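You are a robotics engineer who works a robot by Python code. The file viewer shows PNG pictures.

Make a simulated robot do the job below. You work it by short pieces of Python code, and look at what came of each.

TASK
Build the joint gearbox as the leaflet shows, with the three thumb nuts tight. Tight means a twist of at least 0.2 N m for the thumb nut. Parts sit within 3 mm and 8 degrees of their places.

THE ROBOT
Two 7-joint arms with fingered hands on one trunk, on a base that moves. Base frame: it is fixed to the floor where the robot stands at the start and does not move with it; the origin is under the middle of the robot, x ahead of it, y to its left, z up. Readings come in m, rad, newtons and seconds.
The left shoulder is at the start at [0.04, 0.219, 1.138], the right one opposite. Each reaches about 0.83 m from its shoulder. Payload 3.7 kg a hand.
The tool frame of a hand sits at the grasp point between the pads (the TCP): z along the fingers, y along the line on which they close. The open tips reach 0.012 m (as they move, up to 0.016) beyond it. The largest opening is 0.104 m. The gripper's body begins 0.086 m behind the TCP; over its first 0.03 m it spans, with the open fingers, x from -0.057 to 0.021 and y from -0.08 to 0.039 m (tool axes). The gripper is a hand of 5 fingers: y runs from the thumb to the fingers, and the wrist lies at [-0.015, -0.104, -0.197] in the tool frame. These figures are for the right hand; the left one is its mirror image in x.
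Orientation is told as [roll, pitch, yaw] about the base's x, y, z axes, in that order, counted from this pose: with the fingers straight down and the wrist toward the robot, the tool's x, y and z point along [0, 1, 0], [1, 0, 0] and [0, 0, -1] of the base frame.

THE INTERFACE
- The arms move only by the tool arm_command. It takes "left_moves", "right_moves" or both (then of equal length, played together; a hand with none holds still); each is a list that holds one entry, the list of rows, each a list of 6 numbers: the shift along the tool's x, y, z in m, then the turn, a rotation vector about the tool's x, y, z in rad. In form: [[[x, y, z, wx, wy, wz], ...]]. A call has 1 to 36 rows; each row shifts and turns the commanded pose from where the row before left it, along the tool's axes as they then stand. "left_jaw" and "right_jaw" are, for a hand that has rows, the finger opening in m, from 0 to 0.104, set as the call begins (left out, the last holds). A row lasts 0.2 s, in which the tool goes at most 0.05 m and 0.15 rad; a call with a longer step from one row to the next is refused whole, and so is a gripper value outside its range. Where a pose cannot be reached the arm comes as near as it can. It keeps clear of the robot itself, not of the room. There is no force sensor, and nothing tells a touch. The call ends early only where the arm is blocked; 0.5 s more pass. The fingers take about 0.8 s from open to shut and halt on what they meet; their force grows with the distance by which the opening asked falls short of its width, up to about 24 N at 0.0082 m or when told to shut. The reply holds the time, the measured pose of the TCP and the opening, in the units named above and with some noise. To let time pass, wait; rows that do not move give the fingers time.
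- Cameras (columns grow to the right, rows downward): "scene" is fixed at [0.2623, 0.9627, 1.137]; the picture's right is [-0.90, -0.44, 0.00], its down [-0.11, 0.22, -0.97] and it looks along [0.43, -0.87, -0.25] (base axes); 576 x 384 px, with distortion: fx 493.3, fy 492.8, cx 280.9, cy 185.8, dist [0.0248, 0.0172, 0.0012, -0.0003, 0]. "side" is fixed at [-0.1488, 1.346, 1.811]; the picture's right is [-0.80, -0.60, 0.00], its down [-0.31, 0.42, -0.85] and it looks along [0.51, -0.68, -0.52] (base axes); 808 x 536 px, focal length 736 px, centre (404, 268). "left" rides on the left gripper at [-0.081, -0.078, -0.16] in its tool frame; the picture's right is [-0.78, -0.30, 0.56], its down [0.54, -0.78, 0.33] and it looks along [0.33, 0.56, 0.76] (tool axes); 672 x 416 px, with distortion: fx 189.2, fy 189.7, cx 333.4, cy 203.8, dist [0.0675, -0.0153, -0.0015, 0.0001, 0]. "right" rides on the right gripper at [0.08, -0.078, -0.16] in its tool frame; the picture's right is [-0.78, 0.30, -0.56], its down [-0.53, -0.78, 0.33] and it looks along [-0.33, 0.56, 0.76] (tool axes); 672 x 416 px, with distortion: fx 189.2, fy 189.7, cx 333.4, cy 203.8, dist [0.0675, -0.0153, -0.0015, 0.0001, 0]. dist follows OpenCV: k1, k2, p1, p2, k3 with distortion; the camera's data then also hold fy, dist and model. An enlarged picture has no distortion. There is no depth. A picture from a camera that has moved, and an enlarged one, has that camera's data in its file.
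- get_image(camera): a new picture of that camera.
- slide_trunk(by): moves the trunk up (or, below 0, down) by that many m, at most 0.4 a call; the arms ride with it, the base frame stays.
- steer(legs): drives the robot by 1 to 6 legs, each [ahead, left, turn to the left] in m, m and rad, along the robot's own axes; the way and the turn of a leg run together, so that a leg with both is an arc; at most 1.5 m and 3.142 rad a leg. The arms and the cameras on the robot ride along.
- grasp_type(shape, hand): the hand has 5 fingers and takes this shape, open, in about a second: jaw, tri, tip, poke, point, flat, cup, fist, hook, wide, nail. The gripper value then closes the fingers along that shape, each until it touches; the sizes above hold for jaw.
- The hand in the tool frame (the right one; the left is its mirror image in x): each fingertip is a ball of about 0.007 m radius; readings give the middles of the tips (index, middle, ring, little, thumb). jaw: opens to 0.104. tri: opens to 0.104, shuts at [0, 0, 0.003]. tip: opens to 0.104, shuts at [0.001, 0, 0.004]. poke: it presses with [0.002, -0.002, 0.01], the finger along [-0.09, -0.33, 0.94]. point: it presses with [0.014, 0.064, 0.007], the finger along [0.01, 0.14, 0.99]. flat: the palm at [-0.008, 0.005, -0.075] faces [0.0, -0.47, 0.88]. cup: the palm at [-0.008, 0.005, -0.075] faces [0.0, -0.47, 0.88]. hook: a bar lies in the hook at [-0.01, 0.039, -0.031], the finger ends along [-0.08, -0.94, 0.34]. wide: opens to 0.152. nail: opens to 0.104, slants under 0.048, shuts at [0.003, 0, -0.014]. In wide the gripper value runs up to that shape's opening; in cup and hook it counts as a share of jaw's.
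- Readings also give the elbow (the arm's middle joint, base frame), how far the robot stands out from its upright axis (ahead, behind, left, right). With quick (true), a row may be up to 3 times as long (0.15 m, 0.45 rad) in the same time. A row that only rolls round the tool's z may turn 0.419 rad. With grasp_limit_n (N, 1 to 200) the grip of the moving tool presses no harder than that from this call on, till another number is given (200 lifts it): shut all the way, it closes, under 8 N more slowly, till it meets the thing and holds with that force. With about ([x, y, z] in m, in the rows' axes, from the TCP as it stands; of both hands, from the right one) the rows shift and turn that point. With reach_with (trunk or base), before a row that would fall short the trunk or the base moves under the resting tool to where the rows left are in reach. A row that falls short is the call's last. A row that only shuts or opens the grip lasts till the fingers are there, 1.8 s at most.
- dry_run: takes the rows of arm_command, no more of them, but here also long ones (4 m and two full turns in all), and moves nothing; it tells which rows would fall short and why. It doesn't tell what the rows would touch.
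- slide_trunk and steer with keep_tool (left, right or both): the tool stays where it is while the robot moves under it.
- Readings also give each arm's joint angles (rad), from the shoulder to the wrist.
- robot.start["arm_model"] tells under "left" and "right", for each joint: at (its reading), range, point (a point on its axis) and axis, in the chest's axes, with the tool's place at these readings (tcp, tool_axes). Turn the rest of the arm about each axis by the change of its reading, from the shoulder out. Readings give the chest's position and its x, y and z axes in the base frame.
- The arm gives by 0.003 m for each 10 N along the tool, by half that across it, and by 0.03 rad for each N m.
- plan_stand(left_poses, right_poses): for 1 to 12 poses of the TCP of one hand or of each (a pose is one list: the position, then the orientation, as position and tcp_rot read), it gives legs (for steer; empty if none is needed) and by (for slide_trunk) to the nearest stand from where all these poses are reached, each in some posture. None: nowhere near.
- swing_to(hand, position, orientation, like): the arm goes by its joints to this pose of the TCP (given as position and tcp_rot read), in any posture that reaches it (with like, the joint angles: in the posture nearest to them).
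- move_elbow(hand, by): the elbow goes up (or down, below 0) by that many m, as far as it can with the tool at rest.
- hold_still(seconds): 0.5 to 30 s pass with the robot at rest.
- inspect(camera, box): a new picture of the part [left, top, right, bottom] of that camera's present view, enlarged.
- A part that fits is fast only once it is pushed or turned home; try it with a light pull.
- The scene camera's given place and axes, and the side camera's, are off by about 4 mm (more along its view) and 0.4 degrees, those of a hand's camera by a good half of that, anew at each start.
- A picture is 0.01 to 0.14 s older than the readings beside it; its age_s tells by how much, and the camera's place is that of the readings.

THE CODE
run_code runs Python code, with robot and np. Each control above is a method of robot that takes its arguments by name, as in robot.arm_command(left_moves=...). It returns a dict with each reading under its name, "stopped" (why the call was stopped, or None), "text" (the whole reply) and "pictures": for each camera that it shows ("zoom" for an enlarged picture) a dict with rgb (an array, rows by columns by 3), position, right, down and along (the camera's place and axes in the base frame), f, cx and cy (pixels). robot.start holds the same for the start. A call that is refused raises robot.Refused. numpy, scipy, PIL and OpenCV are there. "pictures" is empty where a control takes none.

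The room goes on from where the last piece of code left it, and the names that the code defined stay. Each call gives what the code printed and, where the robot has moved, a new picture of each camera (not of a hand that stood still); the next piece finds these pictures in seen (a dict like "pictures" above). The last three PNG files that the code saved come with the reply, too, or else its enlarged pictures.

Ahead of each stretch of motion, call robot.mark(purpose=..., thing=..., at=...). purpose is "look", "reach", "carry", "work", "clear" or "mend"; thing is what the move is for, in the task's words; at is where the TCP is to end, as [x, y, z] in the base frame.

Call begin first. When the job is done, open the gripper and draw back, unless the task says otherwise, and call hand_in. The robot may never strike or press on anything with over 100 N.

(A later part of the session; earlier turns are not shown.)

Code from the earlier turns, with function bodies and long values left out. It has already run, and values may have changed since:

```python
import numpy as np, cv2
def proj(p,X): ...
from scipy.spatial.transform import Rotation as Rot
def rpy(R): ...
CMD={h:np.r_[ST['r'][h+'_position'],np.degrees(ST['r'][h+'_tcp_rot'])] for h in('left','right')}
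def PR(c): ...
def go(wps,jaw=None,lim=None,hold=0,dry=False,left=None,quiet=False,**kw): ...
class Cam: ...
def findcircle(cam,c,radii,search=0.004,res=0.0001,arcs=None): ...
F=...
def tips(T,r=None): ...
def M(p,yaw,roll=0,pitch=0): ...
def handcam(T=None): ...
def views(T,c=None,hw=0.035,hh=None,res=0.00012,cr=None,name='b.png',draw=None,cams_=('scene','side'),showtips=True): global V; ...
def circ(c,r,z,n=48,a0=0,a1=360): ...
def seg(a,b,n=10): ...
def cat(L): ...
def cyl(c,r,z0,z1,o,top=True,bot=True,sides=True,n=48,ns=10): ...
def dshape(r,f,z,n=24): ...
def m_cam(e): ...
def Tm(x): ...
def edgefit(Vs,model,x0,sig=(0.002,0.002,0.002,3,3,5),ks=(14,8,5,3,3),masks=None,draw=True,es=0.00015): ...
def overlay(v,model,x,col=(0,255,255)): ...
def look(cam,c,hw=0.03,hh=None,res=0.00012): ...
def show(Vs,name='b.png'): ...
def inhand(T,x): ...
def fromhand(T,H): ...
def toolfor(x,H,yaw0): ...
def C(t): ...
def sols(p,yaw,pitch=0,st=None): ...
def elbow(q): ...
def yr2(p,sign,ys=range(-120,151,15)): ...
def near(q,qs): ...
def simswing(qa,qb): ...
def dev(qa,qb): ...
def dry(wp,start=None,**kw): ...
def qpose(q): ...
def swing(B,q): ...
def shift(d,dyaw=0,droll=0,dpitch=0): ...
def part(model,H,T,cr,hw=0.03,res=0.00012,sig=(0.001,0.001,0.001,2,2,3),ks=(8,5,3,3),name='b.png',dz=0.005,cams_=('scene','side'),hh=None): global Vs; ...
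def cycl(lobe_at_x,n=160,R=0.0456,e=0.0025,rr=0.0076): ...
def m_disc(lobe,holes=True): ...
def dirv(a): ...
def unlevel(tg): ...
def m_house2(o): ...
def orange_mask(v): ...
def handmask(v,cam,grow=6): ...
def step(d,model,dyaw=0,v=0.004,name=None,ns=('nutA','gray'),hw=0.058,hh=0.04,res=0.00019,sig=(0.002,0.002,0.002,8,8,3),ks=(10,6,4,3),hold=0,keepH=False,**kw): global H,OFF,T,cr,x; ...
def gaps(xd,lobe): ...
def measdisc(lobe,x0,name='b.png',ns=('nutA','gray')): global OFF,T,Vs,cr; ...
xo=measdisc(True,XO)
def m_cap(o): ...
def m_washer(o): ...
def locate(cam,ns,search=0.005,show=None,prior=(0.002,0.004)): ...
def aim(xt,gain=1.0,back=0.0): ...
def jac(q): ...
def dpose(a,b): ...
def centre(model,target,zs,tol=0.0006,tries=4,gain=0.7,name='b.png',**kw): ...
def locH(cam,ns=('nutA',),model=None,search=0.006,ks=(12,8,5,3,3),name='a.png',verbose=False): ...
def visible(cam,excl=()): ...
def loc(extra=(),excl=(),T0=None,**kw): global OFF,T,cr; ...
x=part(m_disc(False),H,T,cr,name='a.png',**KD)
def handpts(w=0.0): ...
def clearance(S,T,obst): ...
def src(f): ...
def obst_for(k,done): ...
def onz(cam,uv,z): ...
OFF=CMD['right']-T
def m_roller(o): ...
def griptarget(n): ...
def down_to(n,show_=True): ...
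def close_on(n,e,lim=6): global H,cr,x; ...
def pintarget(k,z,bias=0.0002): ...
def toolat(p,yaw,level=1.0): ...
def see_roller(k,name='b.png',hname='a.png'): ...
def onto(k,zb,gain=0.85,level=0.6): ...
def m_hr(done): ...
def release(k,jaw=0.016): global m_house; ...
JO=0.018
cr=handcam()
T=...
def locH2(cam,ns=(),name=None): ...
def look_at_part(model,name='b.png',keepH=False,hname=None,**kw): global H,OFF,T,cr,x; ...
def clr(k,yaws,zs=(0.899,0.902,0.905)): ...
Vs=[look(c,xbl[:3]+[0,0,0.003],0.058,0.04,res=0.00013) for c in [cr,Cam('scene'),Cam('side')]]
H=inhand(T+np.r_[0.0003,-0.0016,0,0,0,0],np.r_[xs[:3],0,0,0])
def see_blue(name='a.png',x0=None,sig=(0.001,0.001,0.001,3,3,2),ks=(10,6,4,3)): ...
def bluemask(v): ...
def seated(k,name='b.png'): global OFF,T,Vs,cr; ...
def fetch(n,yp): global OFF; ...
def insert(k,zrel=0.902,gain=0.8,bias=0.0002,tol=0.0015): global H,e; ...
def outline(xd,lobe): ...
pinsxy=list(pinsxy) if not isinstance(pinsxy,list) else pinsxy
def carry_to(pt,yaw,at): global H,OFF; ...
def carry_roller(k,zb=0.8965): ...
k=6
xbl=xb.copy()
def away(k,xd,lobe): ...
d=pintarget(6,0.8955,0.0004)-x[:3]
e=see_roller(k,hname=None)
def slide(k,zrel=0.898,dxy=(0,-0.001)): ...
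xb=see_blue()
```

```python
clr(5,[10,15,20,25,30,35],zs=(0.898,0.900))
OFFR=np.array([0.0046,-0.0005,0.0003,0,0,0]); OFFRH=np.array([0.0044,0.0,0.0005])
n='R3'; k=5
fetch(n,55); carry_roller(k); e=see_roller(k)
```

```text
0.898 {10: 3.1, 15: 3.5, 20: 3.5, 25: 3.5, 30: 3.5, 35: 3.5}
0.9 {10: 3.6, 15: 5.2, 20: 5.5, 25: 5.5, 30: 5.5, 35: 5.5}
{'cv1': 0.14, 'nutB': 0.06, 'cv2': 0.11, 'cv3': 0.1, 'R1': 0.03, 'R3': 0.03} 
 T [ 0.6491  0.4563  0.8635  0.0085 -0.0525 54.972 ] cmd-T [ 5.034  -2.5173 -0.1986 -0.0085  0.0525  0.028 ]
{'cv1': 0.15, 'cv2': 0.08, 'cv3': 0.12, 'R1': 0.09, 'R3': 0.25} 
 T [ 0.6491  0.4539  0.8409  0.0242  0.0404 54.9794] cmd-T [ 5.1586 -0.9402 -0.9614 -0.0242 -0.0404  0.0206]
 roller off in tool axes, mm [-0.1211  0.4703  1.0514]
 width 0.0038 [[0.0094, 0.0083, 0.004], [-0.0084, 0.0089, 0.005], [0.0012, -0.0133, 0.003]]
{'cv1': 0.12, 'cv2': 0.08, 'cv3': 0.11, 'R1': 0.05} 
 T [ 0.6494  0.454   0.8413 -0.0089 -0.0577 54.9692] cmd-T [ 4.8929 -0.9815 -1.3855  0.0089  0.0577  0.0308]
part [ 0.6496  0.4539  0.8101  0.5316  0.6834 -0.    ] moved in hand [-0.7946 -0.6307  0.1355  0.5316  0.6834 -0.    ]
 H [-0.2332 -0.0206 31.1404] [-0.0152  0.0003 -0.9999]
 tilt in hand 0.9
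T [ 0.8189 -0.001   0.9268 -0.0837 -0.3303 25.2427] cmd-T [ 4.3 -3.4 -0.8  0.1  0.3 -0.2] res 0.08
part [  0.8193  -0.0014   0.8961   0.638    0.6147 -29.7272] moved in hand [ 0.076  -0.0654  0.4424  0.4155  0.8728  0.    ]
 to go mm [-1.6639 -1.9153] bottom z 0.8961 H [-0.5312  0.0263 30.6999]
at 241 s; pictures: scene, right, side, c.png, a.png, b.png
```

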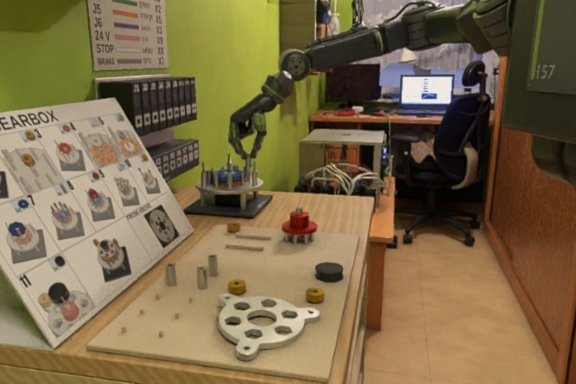

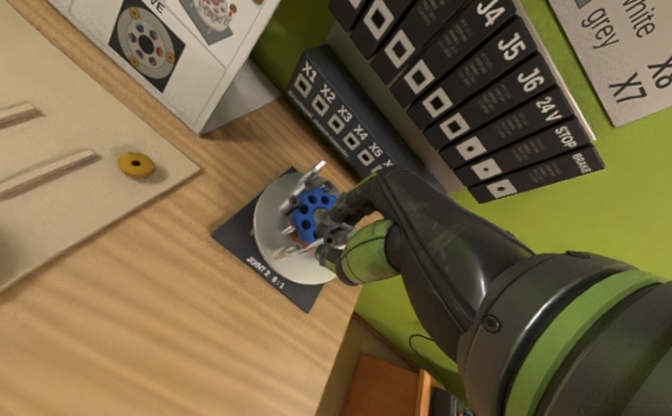

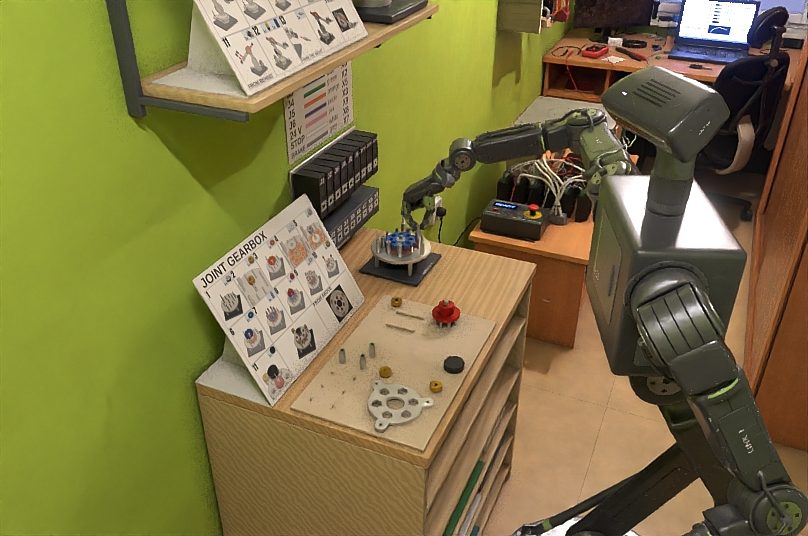

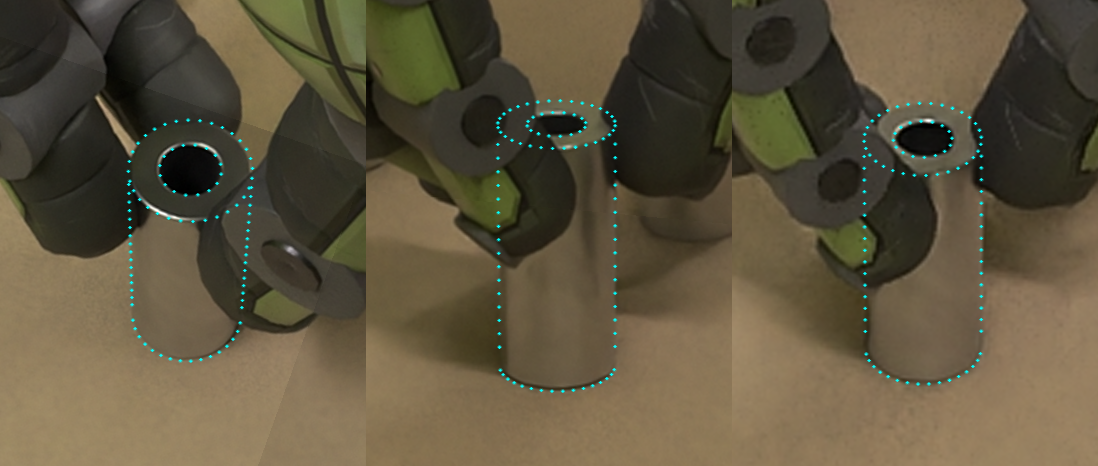

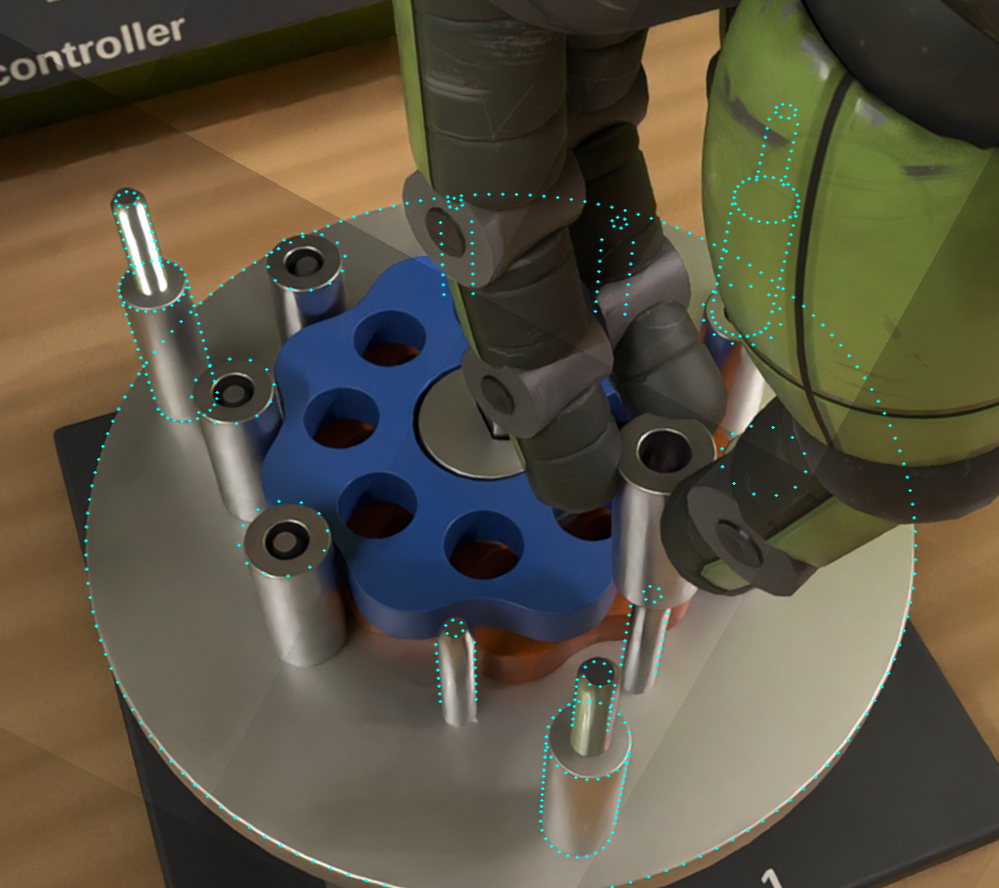

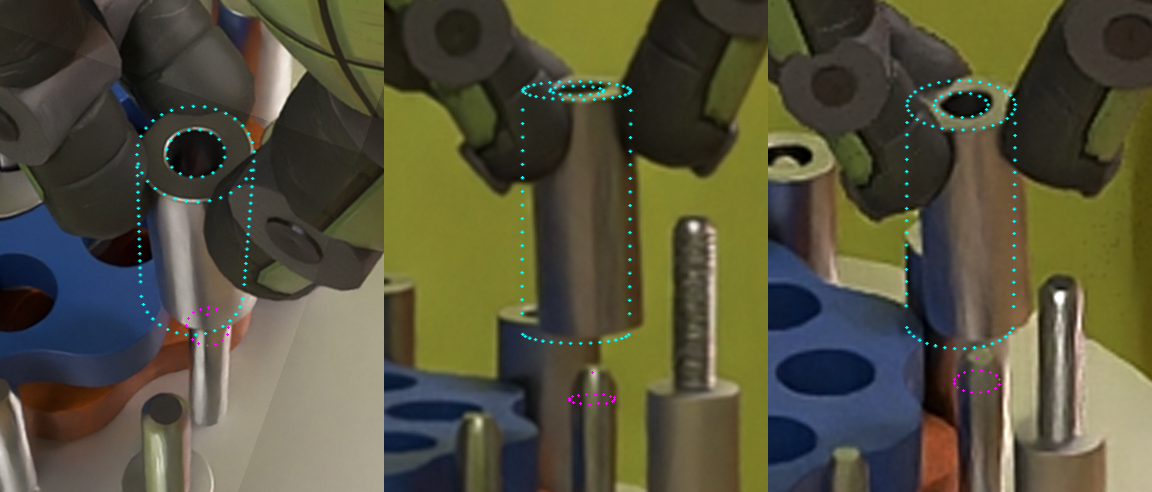

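```python
def escore(Vs,model,x):
    p,R=Tm(x); s=0
    for v in Vs:
        if 'G' not in v: v['G']=np.gradient(cv2.GaussianBlur(np.sqrt(v['raw'].astype(np.float32)),(0,0),1.3),axis=(0,1))
        X,Tn=model(R.T@(v['position']-p)); q=proj(v,X@R.T+p); t=proj(v,(X+1e-4*Tn)@R.T+p)-q; t/=np.linalg.norm(t,axis=1,keepdims=True); Q=q[None].astype(np.float32)
        gy,gx=[cv2.remap(g,Q[...,0],Q[...,1],cv2.INTER_LINEAR)[0] for g in v['G']]
        gn=np.linalg.norm(-gx*t[:,1:2]+gy*t[:,0:1],axis=-1); gt=np.linalg.norm(gx*t[:,0:1]+gy*t[:,1:2],axis=-1)
        s+=np.minimum(np.maximum(gn-gt,0),0.45).mean()
    return s
def fit_roller(Vs,x0):
    top=x0[:3]+Tm(x0)[1][:,2]*0.030; best=None
    for a,b in [(0,0),(3,0),(-3,0),(0,3),(0,-3),(3,3),(-3,-3),(3,-3),(-3,3)]:
        R=Rot.from_euler('xy',[a,b],degrees=True).as_matrix(); xi=np.r_[top-R[:,2]*0.030,a,b,0]
        xx=edgefit(Vs,m_roller,xi,sig=(0.001,0.001,0.0008,2.5,2.5,0.01),ks=(8,5,3,3),draw=False); sc=escore(Vs,m_roller,xx)
        if best is None or sc>best[0]: best=(sc,xx)
    for v in Vs: overlay(v,m_roller,best[1])
    print('roller',best[1],'score',round(best[0],3)); return best[1]
def see_roller(k,name='b.png',hname=None):
    global cr,T,x,H,OFF,Vs
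    cr=handcam(); T=locH2(cr,[n for n in visible(cr) if n in('nutA','hubtop')],name=hname); OFF=CMD['right']-T
    x0=fromhand(T,H); Vs=[look(c,x0[:3]+[0,0,0.012],0.025,0.032,res=0.00013) for c in [cr,Cam('scene'),Cam('side')]]
    x=fit_roller(Vs,x0); H=inhand(T,x)
    for v in Vs:
        for q in proj(v,np.vstack([circ(pinsxy[k],0.003,0.887,16)[0],[[*pinsxy[k][:2],0.8905]]])): cv2.circle(v['rgb'],(int(q[0]),int(q[1])),1,(255,0,255),-1)
    show(Vs,name); e=pintarget(k,0)[:2]-x[:2]; print(' to go mm',e*1e3,'bottom z',round(x[2],4),'H',H[0]*1e3); return e
e=see_roller(k)
```

```text
T [ 0.8368  0.0997  0.7253 -0.1331  0.2531 20.2694] cmd-T [ -13.6 -104.1  200.8    0.1   -0.3    4.7] res 19.53
roller [ 0.8369  0.0966  0.6943 -3.6525  0.9313 -0.    ] score 0.314
 to go mm [-19.2353 -99.9617] bottom z 0.6943 H [-2.8411 -0.8515 30.9818]
at 241 s; pictures: b.png
```

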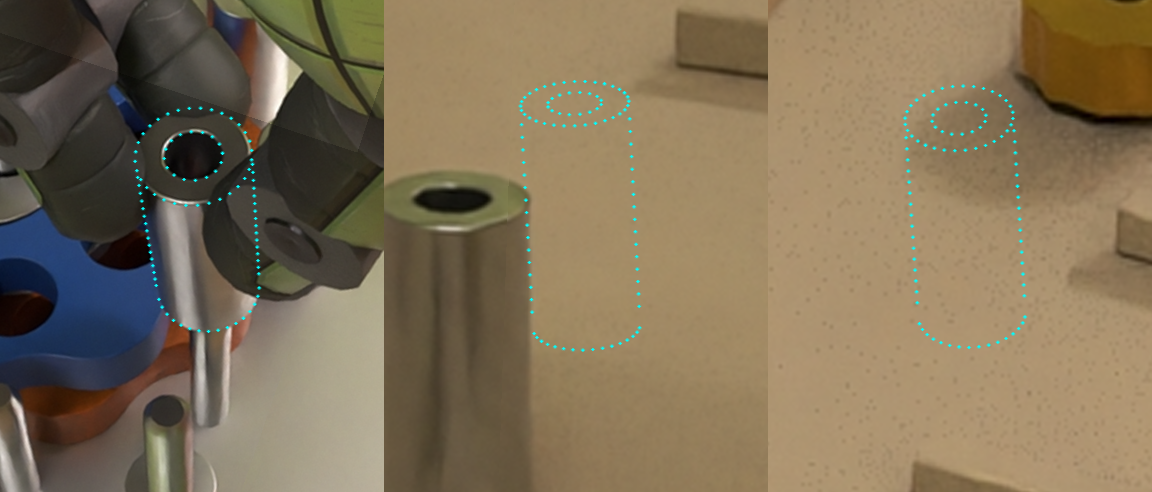

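```python
OFF=np.array([0.0043,-0.0034,-0.0008,0,0,0]); cr=handcam(); print(visible(cr))
visible0=visible
def visible(cam,excl=()):
    out=[]
    for n_ in visible0(cam,excl):
        d_=np.array(F[n_][0])-cam.o; z_=d_@cam.p['along']
        if np.sqrt(d_@d_-z_*z_)/z_<1.9: out.append(n_)
    return out
print(visible(cr))
locH2_0=locH2
def locH2(cam,ns=(),name=None):
    T_=locH2_0(cam,ns,name); assert np.linalg.norm((CMD['right']-T_)[:3]-[0.005,-0.0015,-0.001])<0.008,'lost'; return T_
e=see_roller(k)
```

```text
['hubtop', 'nutA', 'R1', 'R6']
['nutA']
T [ 0.8187 -0.0008  0.9269 -0.1609 -0.2986 25.1834] cmd-T [ 4.4 -3.6 -0.8  0.2  0.3 -0.2] res 0.12
roller [ 0.8185 -0.0037  0.8968 -3.8182  0.4928 -0.    ] score 0.688
 to go mm [-0.8954  0.3769] bottom z 0.8968 H [-2.4523 -1.6081 30.1137]
at 241 s; pictures: b.png
```

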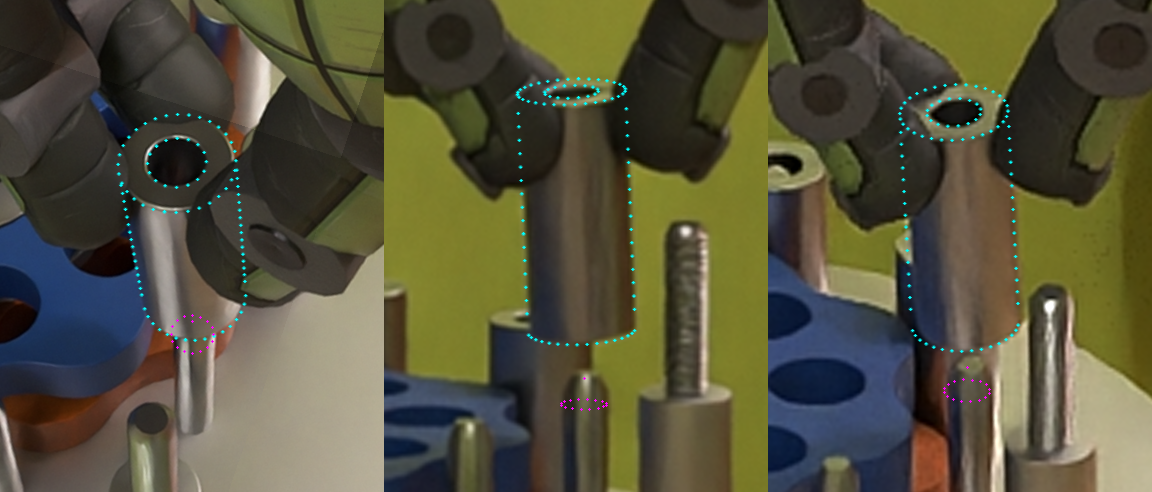

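```python
def insert(k,gain=0.7,bias=0.0003,tol=0.0015):
    global e
    e=pintarget(k,0,bias)[:2]-x[:2]; ax=Tm(x)[1][:,2]; w=np.cross(ax,[0,0,1]); w=w*0.8 if np.degrees(np.linalg.norm(w))>1.8 else w*0
    p,R=PR(T); R2=Rot.from_rotvec(w).as_matrix()@R; t2=np.r_[np.r_[x[:2]+e*gain,0.8885]-R2@H[0],np.degrees(rpy(R2))]
    a=CMD['right']+(t2-T); b=a.copy(); b[2]+=0.0055
    go([b,a],v=0.006,blend=0.003,hold=1,quiet=True); h0=H[0].copy(); see_roller(k); e=pintarget(k,0,bias)[:2]-x[:2]
    ok=np.linalg.norm(pintarget(k,0,0)[:2]-x[:2])<tol and x[2]<0.8902 and abs(H[0][2]-h0[2])<0.0012
    if not ok: print('NOT ON')
    return ok
print(insert(5)); print(e*1e3)
```

```text
T [ 0.817  -0.0023  0.9196  2.5722 -1.9893 25.1239] cmd-T [ 5.3 -3.5 -1.7  0.   0.3 -0.2] res 0.13
roller [ 0.8171 -0.0035  0.8892 -0.715   0.0421  0.    ] score 0.706
 to go mm [0.4899 0.2188] bottom z 0.8892 H [-2.5889 -1.4674 30.3015]
True
[0.3971 0.1814]
at 242 s; pictures: scene, right, side, b.png
```

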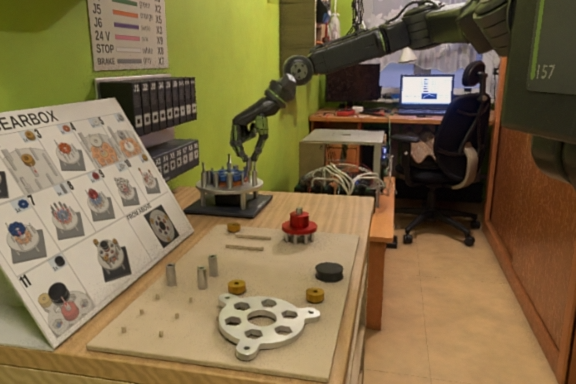

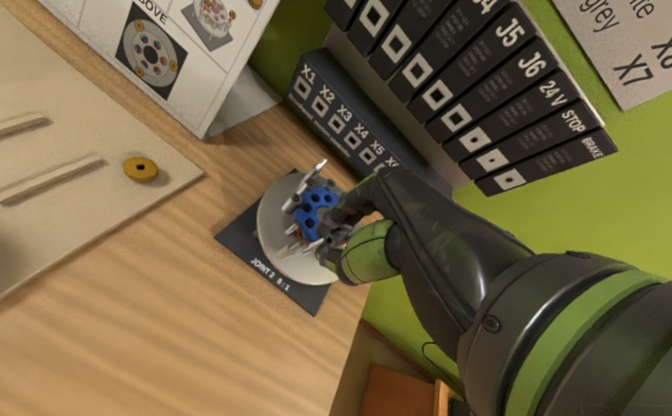

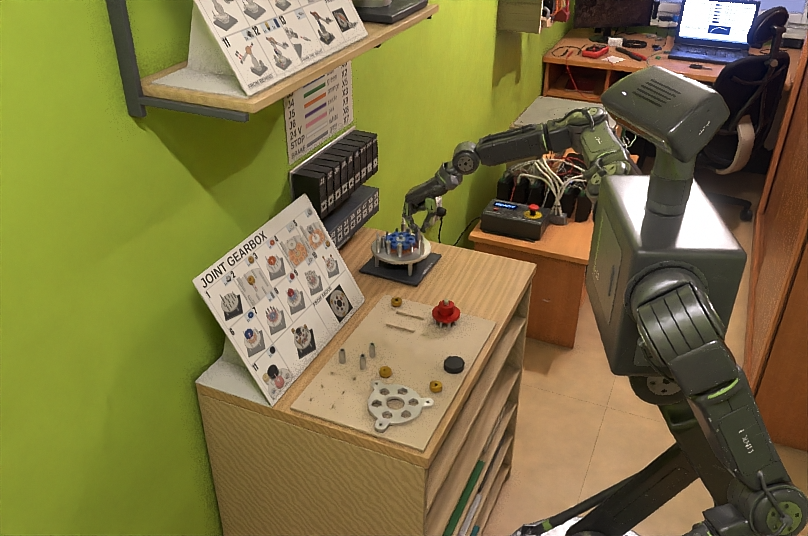

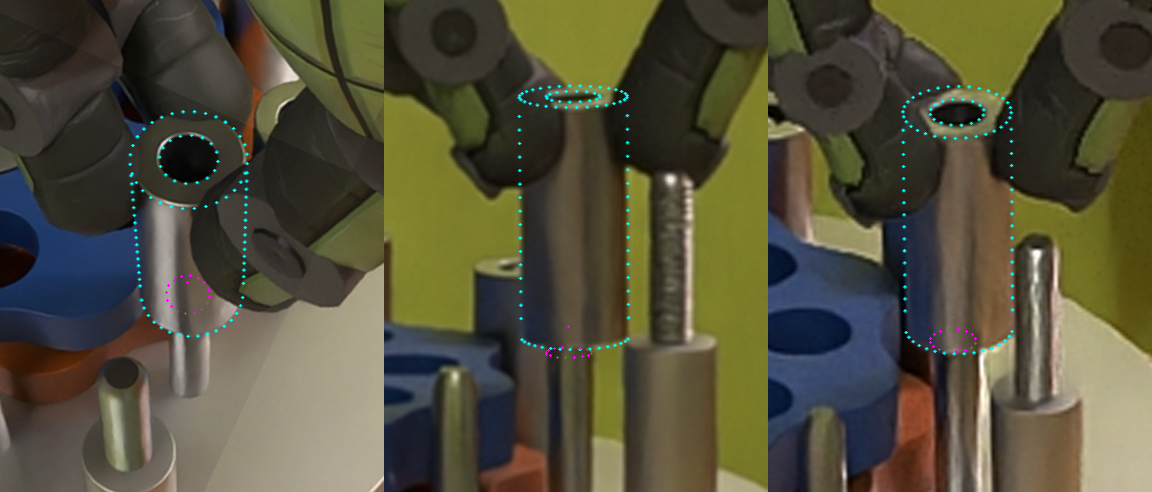

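```python
print(slide(5,0.8985,(0.0002,0))); xb=see_blue()
```

```text
T [ 0.8182 -0.003   0.8973  2.6524 -2.0325 25.1543] cmd-T [ 4.2 -2.8 -0.4 -0.1  0.4 -0.2] res 0.12
roller [ 0.8184 -0.0029  0.8676  2.2892 -1.1109  0.    ] score 0.637
 to go mm [-0.8198 -0.4085] bottom z 0.8676 H [-1.4151 -0.8108 29.584 ]
T [ 0.8184 -0.0027  0.8974  2.6869 -2.0813 25.1817] cmd-T [ 4.1 -3.1 -0.5 -0.1  0.4 -0.2] res 0.12
 roller 5 top seen off by mm [-0.4232  0.2011]
True
blue [ 0.8597  0.0165  0.874  -0.0041  0.0781 -9.7196] [0.89 0.76 0.46 0.29 0.43 0.6  0.75 0.86 0.91]
at 245 s; pictures: scene, right, side, c.png, b.png, a.png
```

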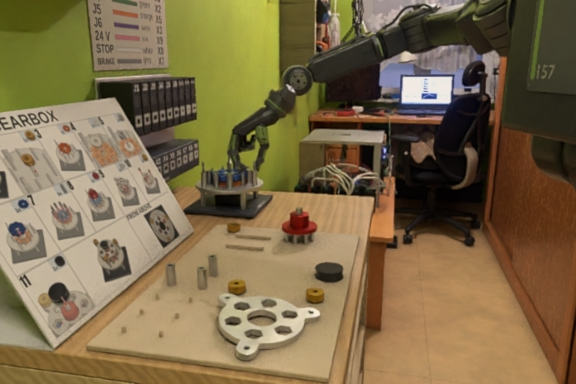

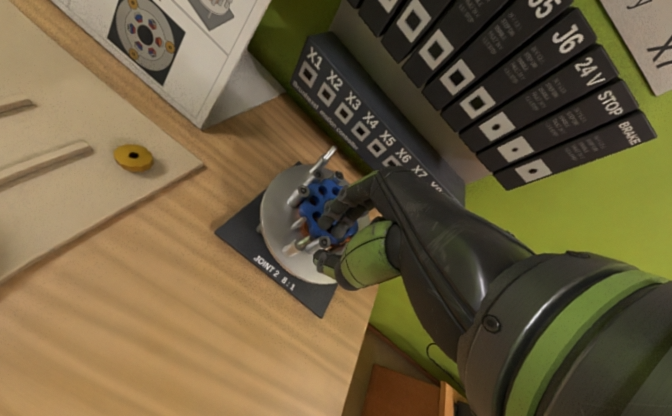

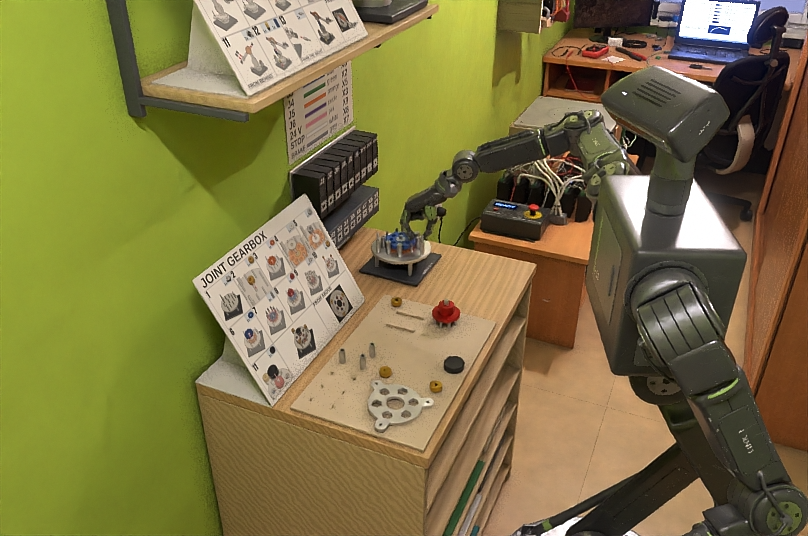

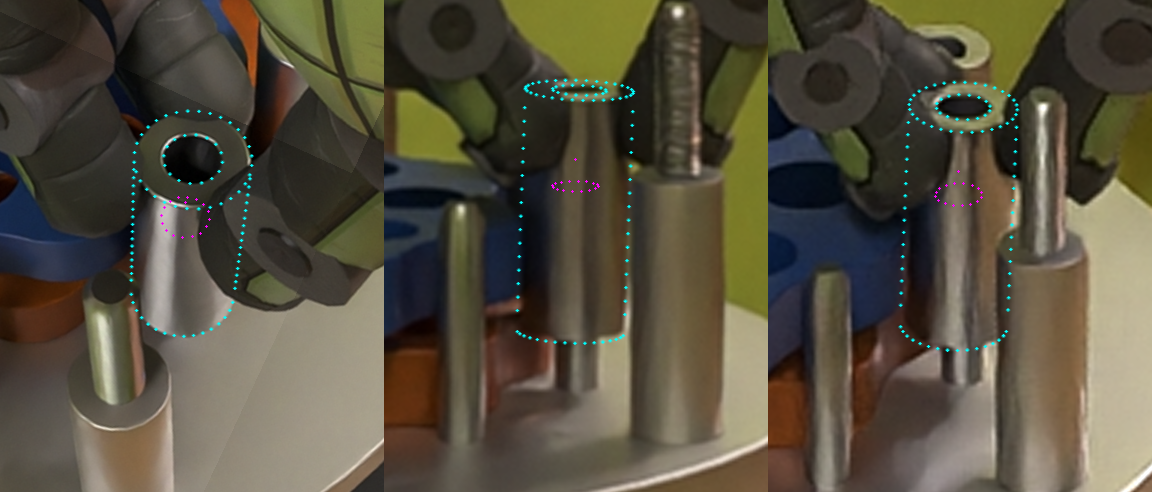

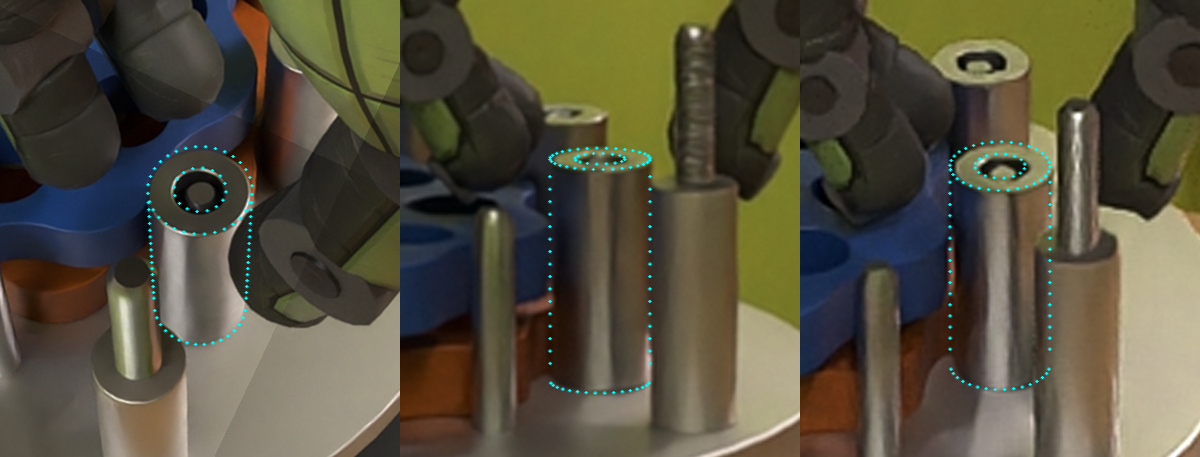

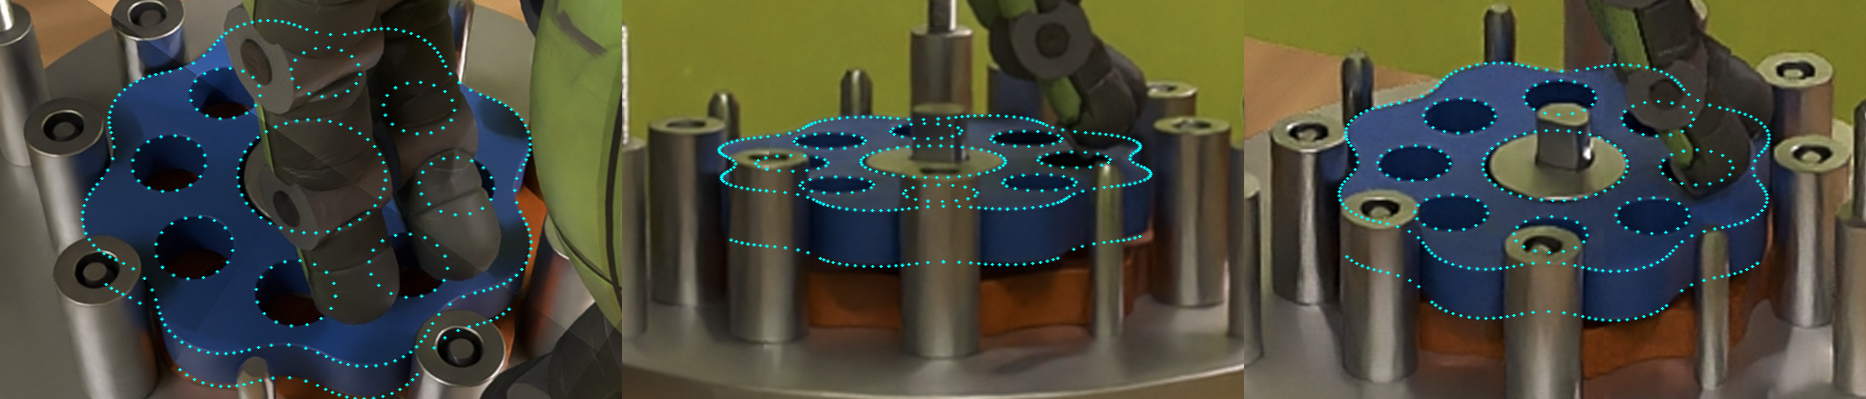

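```python
H=(np.array([-0.0007,0.0005,0.03]),H[1]); clr(4,[-30,-25,-20,-15,-10,-5],zs=(0.898,0.900))
ZG=0.8392
n='R6'; k=4
fetch(n,40); carry_roller(k); e=see_roller(k,hname='a.png')
```

```text
0.898 {-30: 3.5, -25: 3.5, -20: 3.5, -15: 3.5, -10: 3.5, -5: 2.9}
0.9 {-30: 5.1, -25: 5.5, -20: 5.5, -15: 5.5, -10: 4.8, -5: 3.6}
{'R2': 0.09, 'cv1': 0.15, 'nutB': 0.14, 'R6': 0.07} 
 T [ 0.7096  0.4262  0.8666  0.0184 -0.0848 39.9231] cmd-T [ 3.312  -4.518  -3.2892 -0.0184  0.0848  0.0769]
{'cv1': 0.18, 'nutB': 0.18, 'R6': 0.1} 
 T [ 0.7081  0.4228  0.8402  0.0435  0.137  39.9317] cmd-T [ 4.4829 -2.5525 -1.8779 -0.0435 -0.137   0.0683]
 roller off in tool axes, mm [-0.6688 -0.2837  1.0413]
 width 0.0073 [[0.0082, 0.0073, 0.0027], [-0.0079, 0.0099, 0.0046], [0.0, -0.0118, 0.001]]
{'cv1': 0.05, 'nutB': 0.05} 
 T [ 0.7083  0.423   0.8414 -0.004  -0.0051 39.9666] cmd-T [ 4.2755 -2.6932 -3.081   0.004   0.0051  0.0334]
part [ 0.7085  0.4219  0.8101  0.4226  2.042  -0.    ] moved in hand [-0.7924 -0.1989  0.0626  0.4226  2.042  -0.    ]
 H [-0.8842 -0.5742 31.3817] [-0.0286  0.0227 -0.9993]
 tilt in hand 2.1
T [  0.8177   0.0291   0.9258  -0.0128  -0.098  -20.0053] cmd-T [ 5.3 -1.5  0.5  0.   0.1  0. ] res 0.07
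roller [ 0.8179  0.0281  0.8954  1.1698 -2.6656  0.    ] score 0.526
 to go mm [-1.3659 -0.1531] bottom z 0.8954 H [-0.8138  0.5215 30.4145]
at 255 s; pictures: scene, right, side, c.png, a.png, b.png
```

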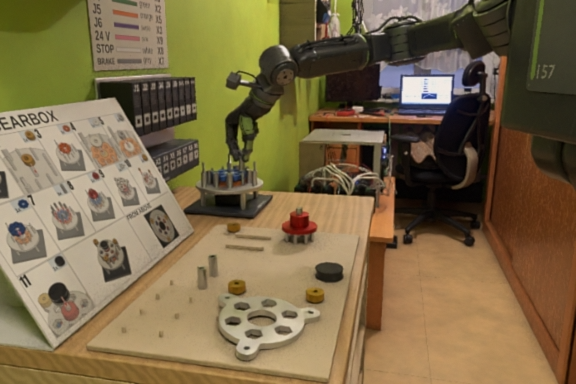

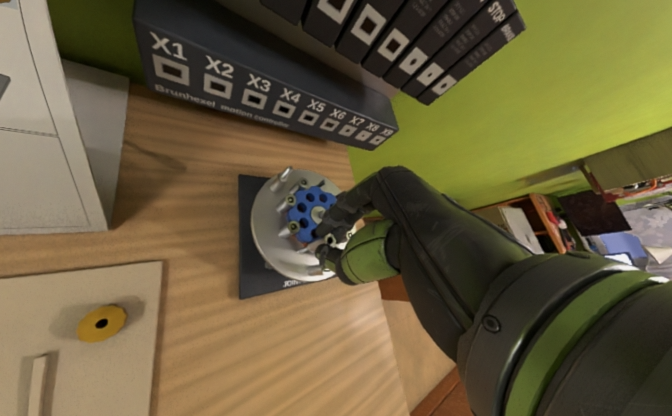

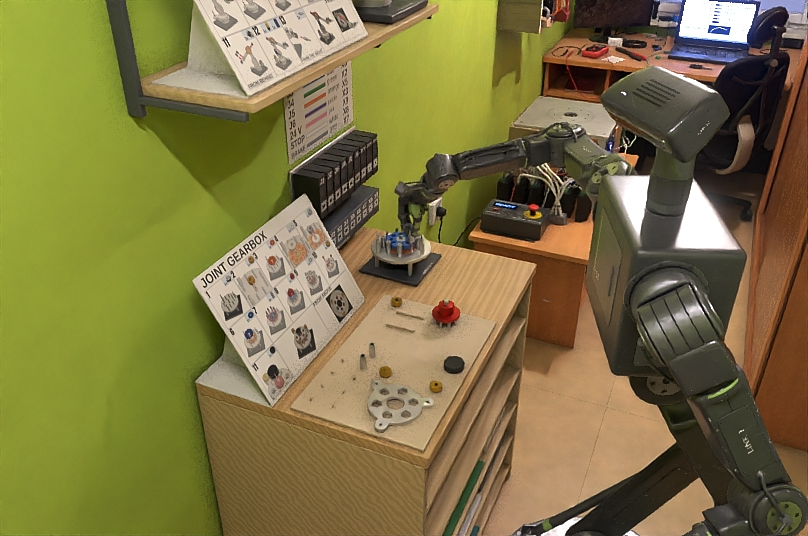

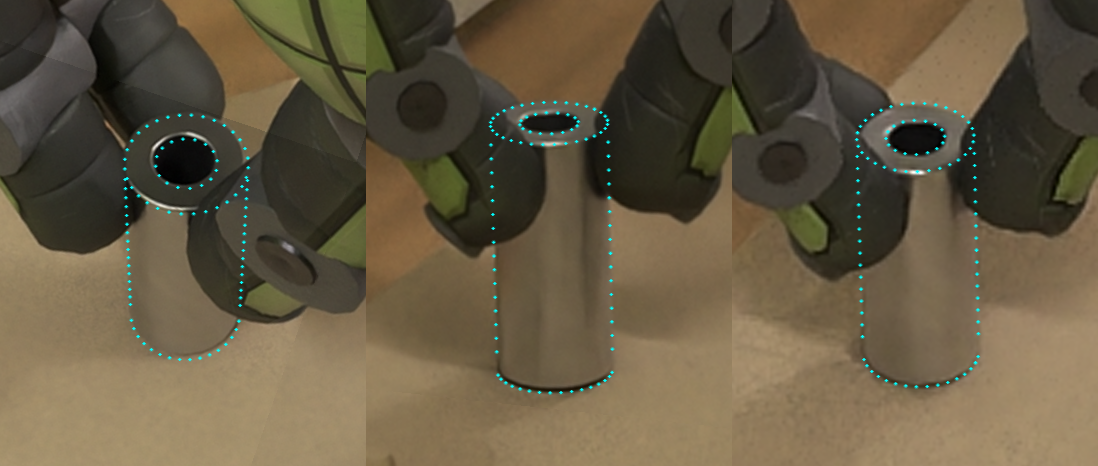

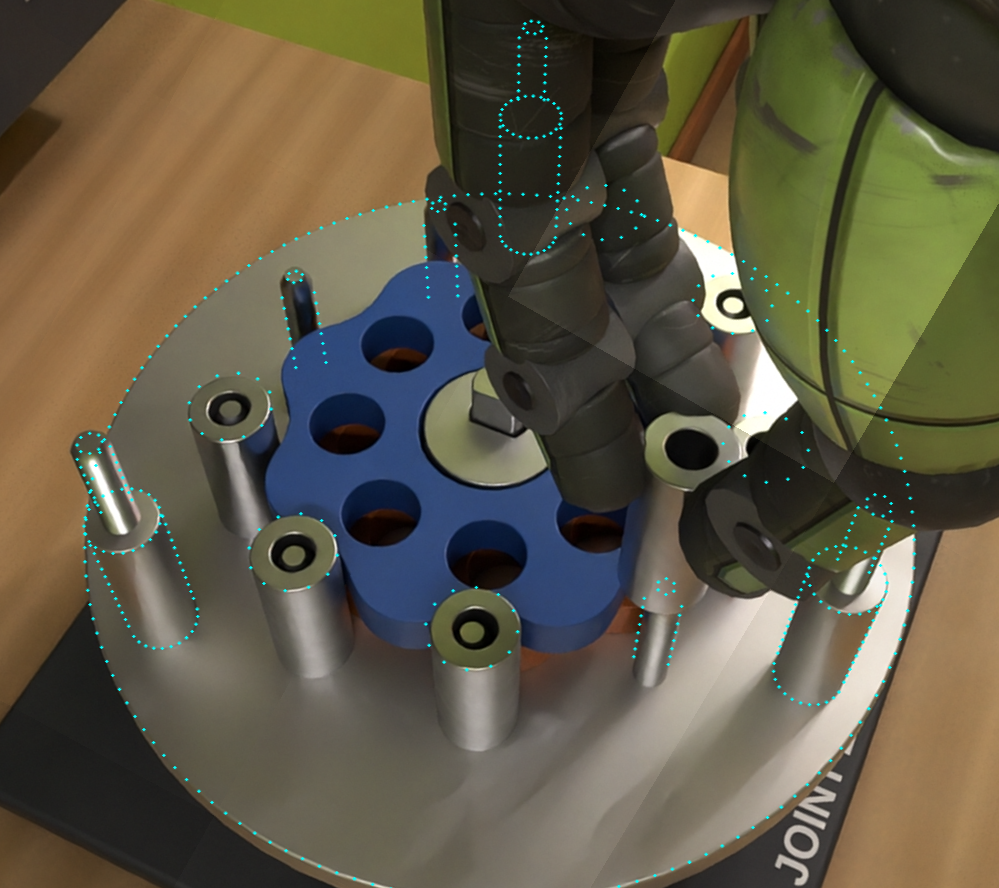

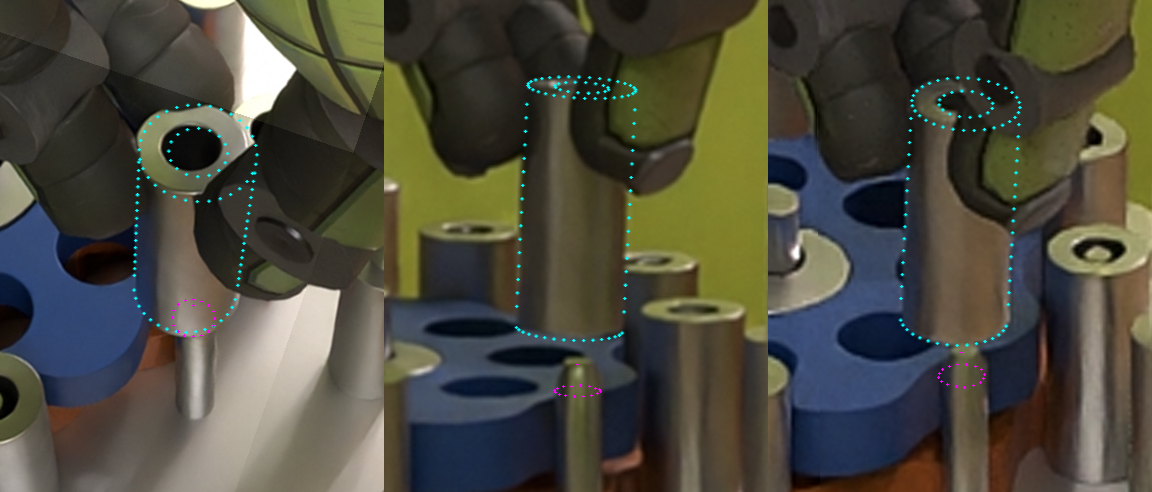

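```python
def fit_roller(Vs,x0):
    top=x0[:3]+Tm(x0)[1][:,2]*0.032; best=None
    top=findcircle(cr,top,[0.0034,0.0068],search=0.003,res=0.0001)[0]
    for a,b in [(0,0),(2.5,0),(-2.5,0),(0,2.5),(0,-2.5),(2.5,2.5),(-2.5,-2.5),(2.5,-2.5),(-2.5,2.5)]:
        R=Rot.from_euler('xy',[a,b],degrees=True).as_matrix(); xi=np.r_[top-R[:,2]*0.032,a,b,0]
        xx=edgefit(Vs,m_roller,xi,sig=(0.001,0.001,0.0008,2.5,2.5,0.01),ks=(6,4,3,3),draw=False); sc=escore(Vs,m_roller,xx)
        if best is None or sc>best[0]: best=(sc,xx)
    for v in Vs: overlay(v,m_roller,best[1])
    print('roller',best[1],'score',round(best[0],3)); return best[1]
e=see_roller(k,name='a.png')
print(insert(4,bias=0.0005)); print(e*1e3)
```

```text
T [  0.8176   0.0294   0.9258  -0.1135  -0.1107 -20.0362] cmd-T [ 5.3 -1.8  0.5  0.1  0.1  0. ] res 0.12
roller [0.8171 0.0291 0.8958 2.9783 0.0417 0.    ] score 0.641
 to go mm [-0.5703 -1.1182] bottom z 0.8958 H [-0.3573 -0.4592 30.0744]
T [  0.8171   0.0294   0.9199  -2.2241  -1.1321 -20.0138] cmd-T [ 5.2 -1.3 -0.9 -0.   0.3  0. ] res 0.13
roller [0.8164 0.0276 0.8896 0.6565 0.1399 0.    ] score 0.587
 to go mm [0.1418 0.3537] bottom z 0.8896 H [-0.7102 -0.6296 30.2687]
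True
[-0.1435  0.4467]
at 257 s; pictures: scene, right, side, a.png, b.png
```

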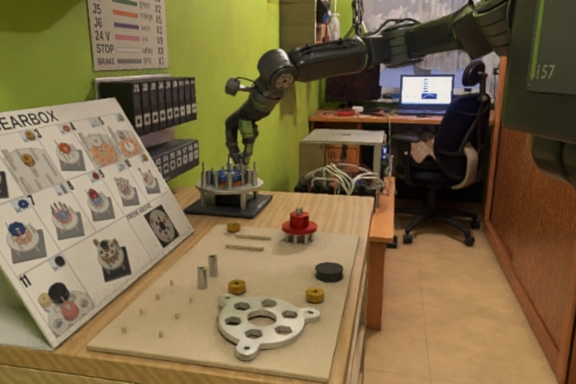

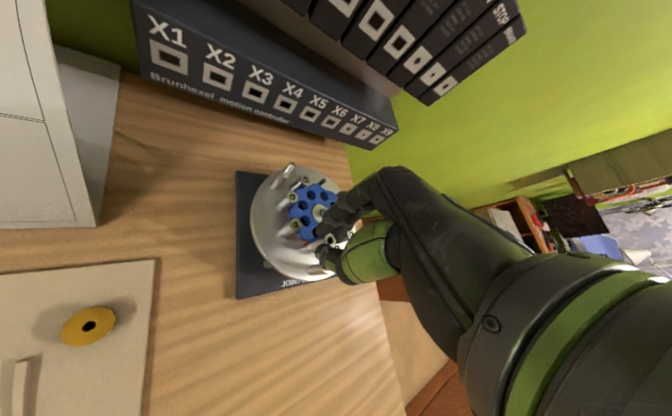

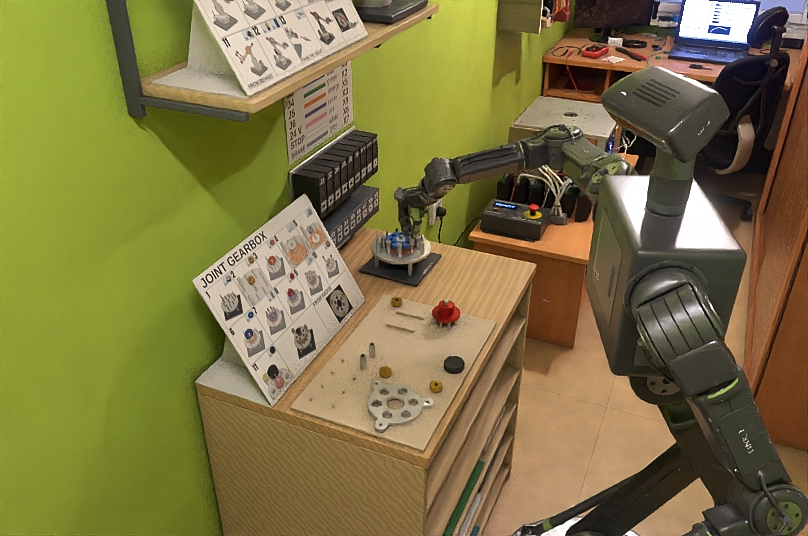

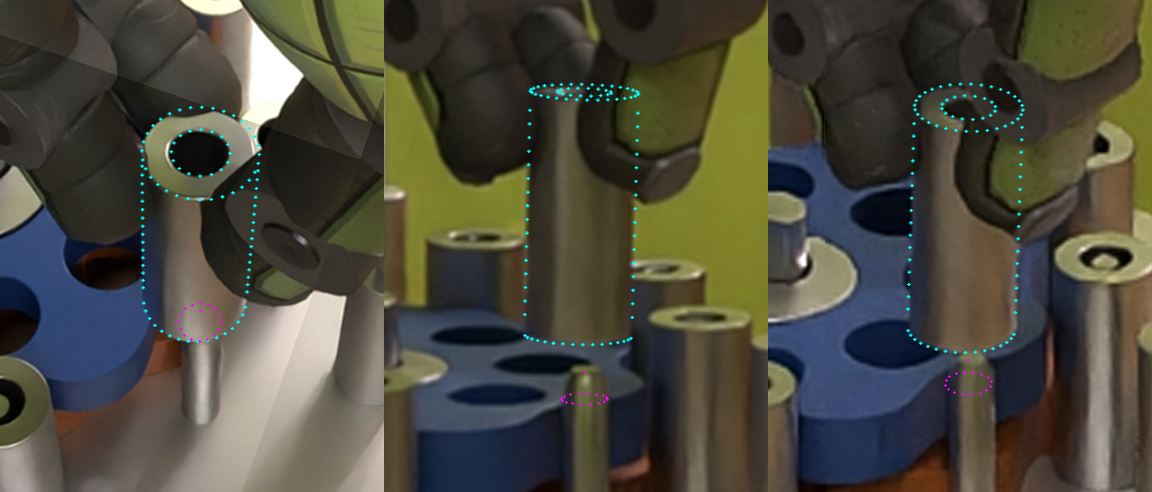

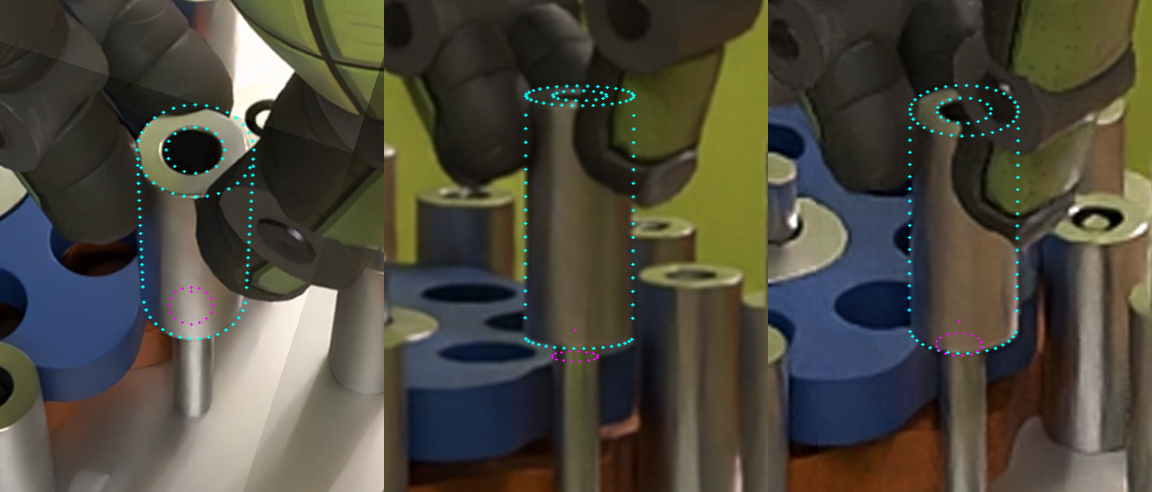

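```python
print(slide(4,0.899,(-0.0005,-0.0002))); xb=see_blue()
```

```text
T [  0.8163   0.03     0.8989  -2.207   -0.9967 -20.0157] cmd-T [ 5.5 -2.  -0.7 -0.   0.1  0. ] res 0.15
roller [ 0.8165  0.0272  0.8688 -2.5715 -0.7208  0.    ] score 0.658
 to go mm [0.0734 0.7593] bottom z 0.8688 H [-1.3506  0.5542 30.2118]
T [  0.8162   0.0302   0.8992  -2.2151  -1.1315 -20.021 ] cmd-T [ 5.7 -2.3 -1.  -0.   0.3  0. ] res 0.12
 roller 4 top seen off by mm [-0.4939  0.0201]
True
blue [ 0.8596  0.0165  0.874  -0.0918  0.1378 -9.7311] [0.92 0.81 0.49 0.27 0.39 0.56 0.72 0.84 0.91]
at 259 s; pictures: scene, right, side, c.png, b.png, a.png
```

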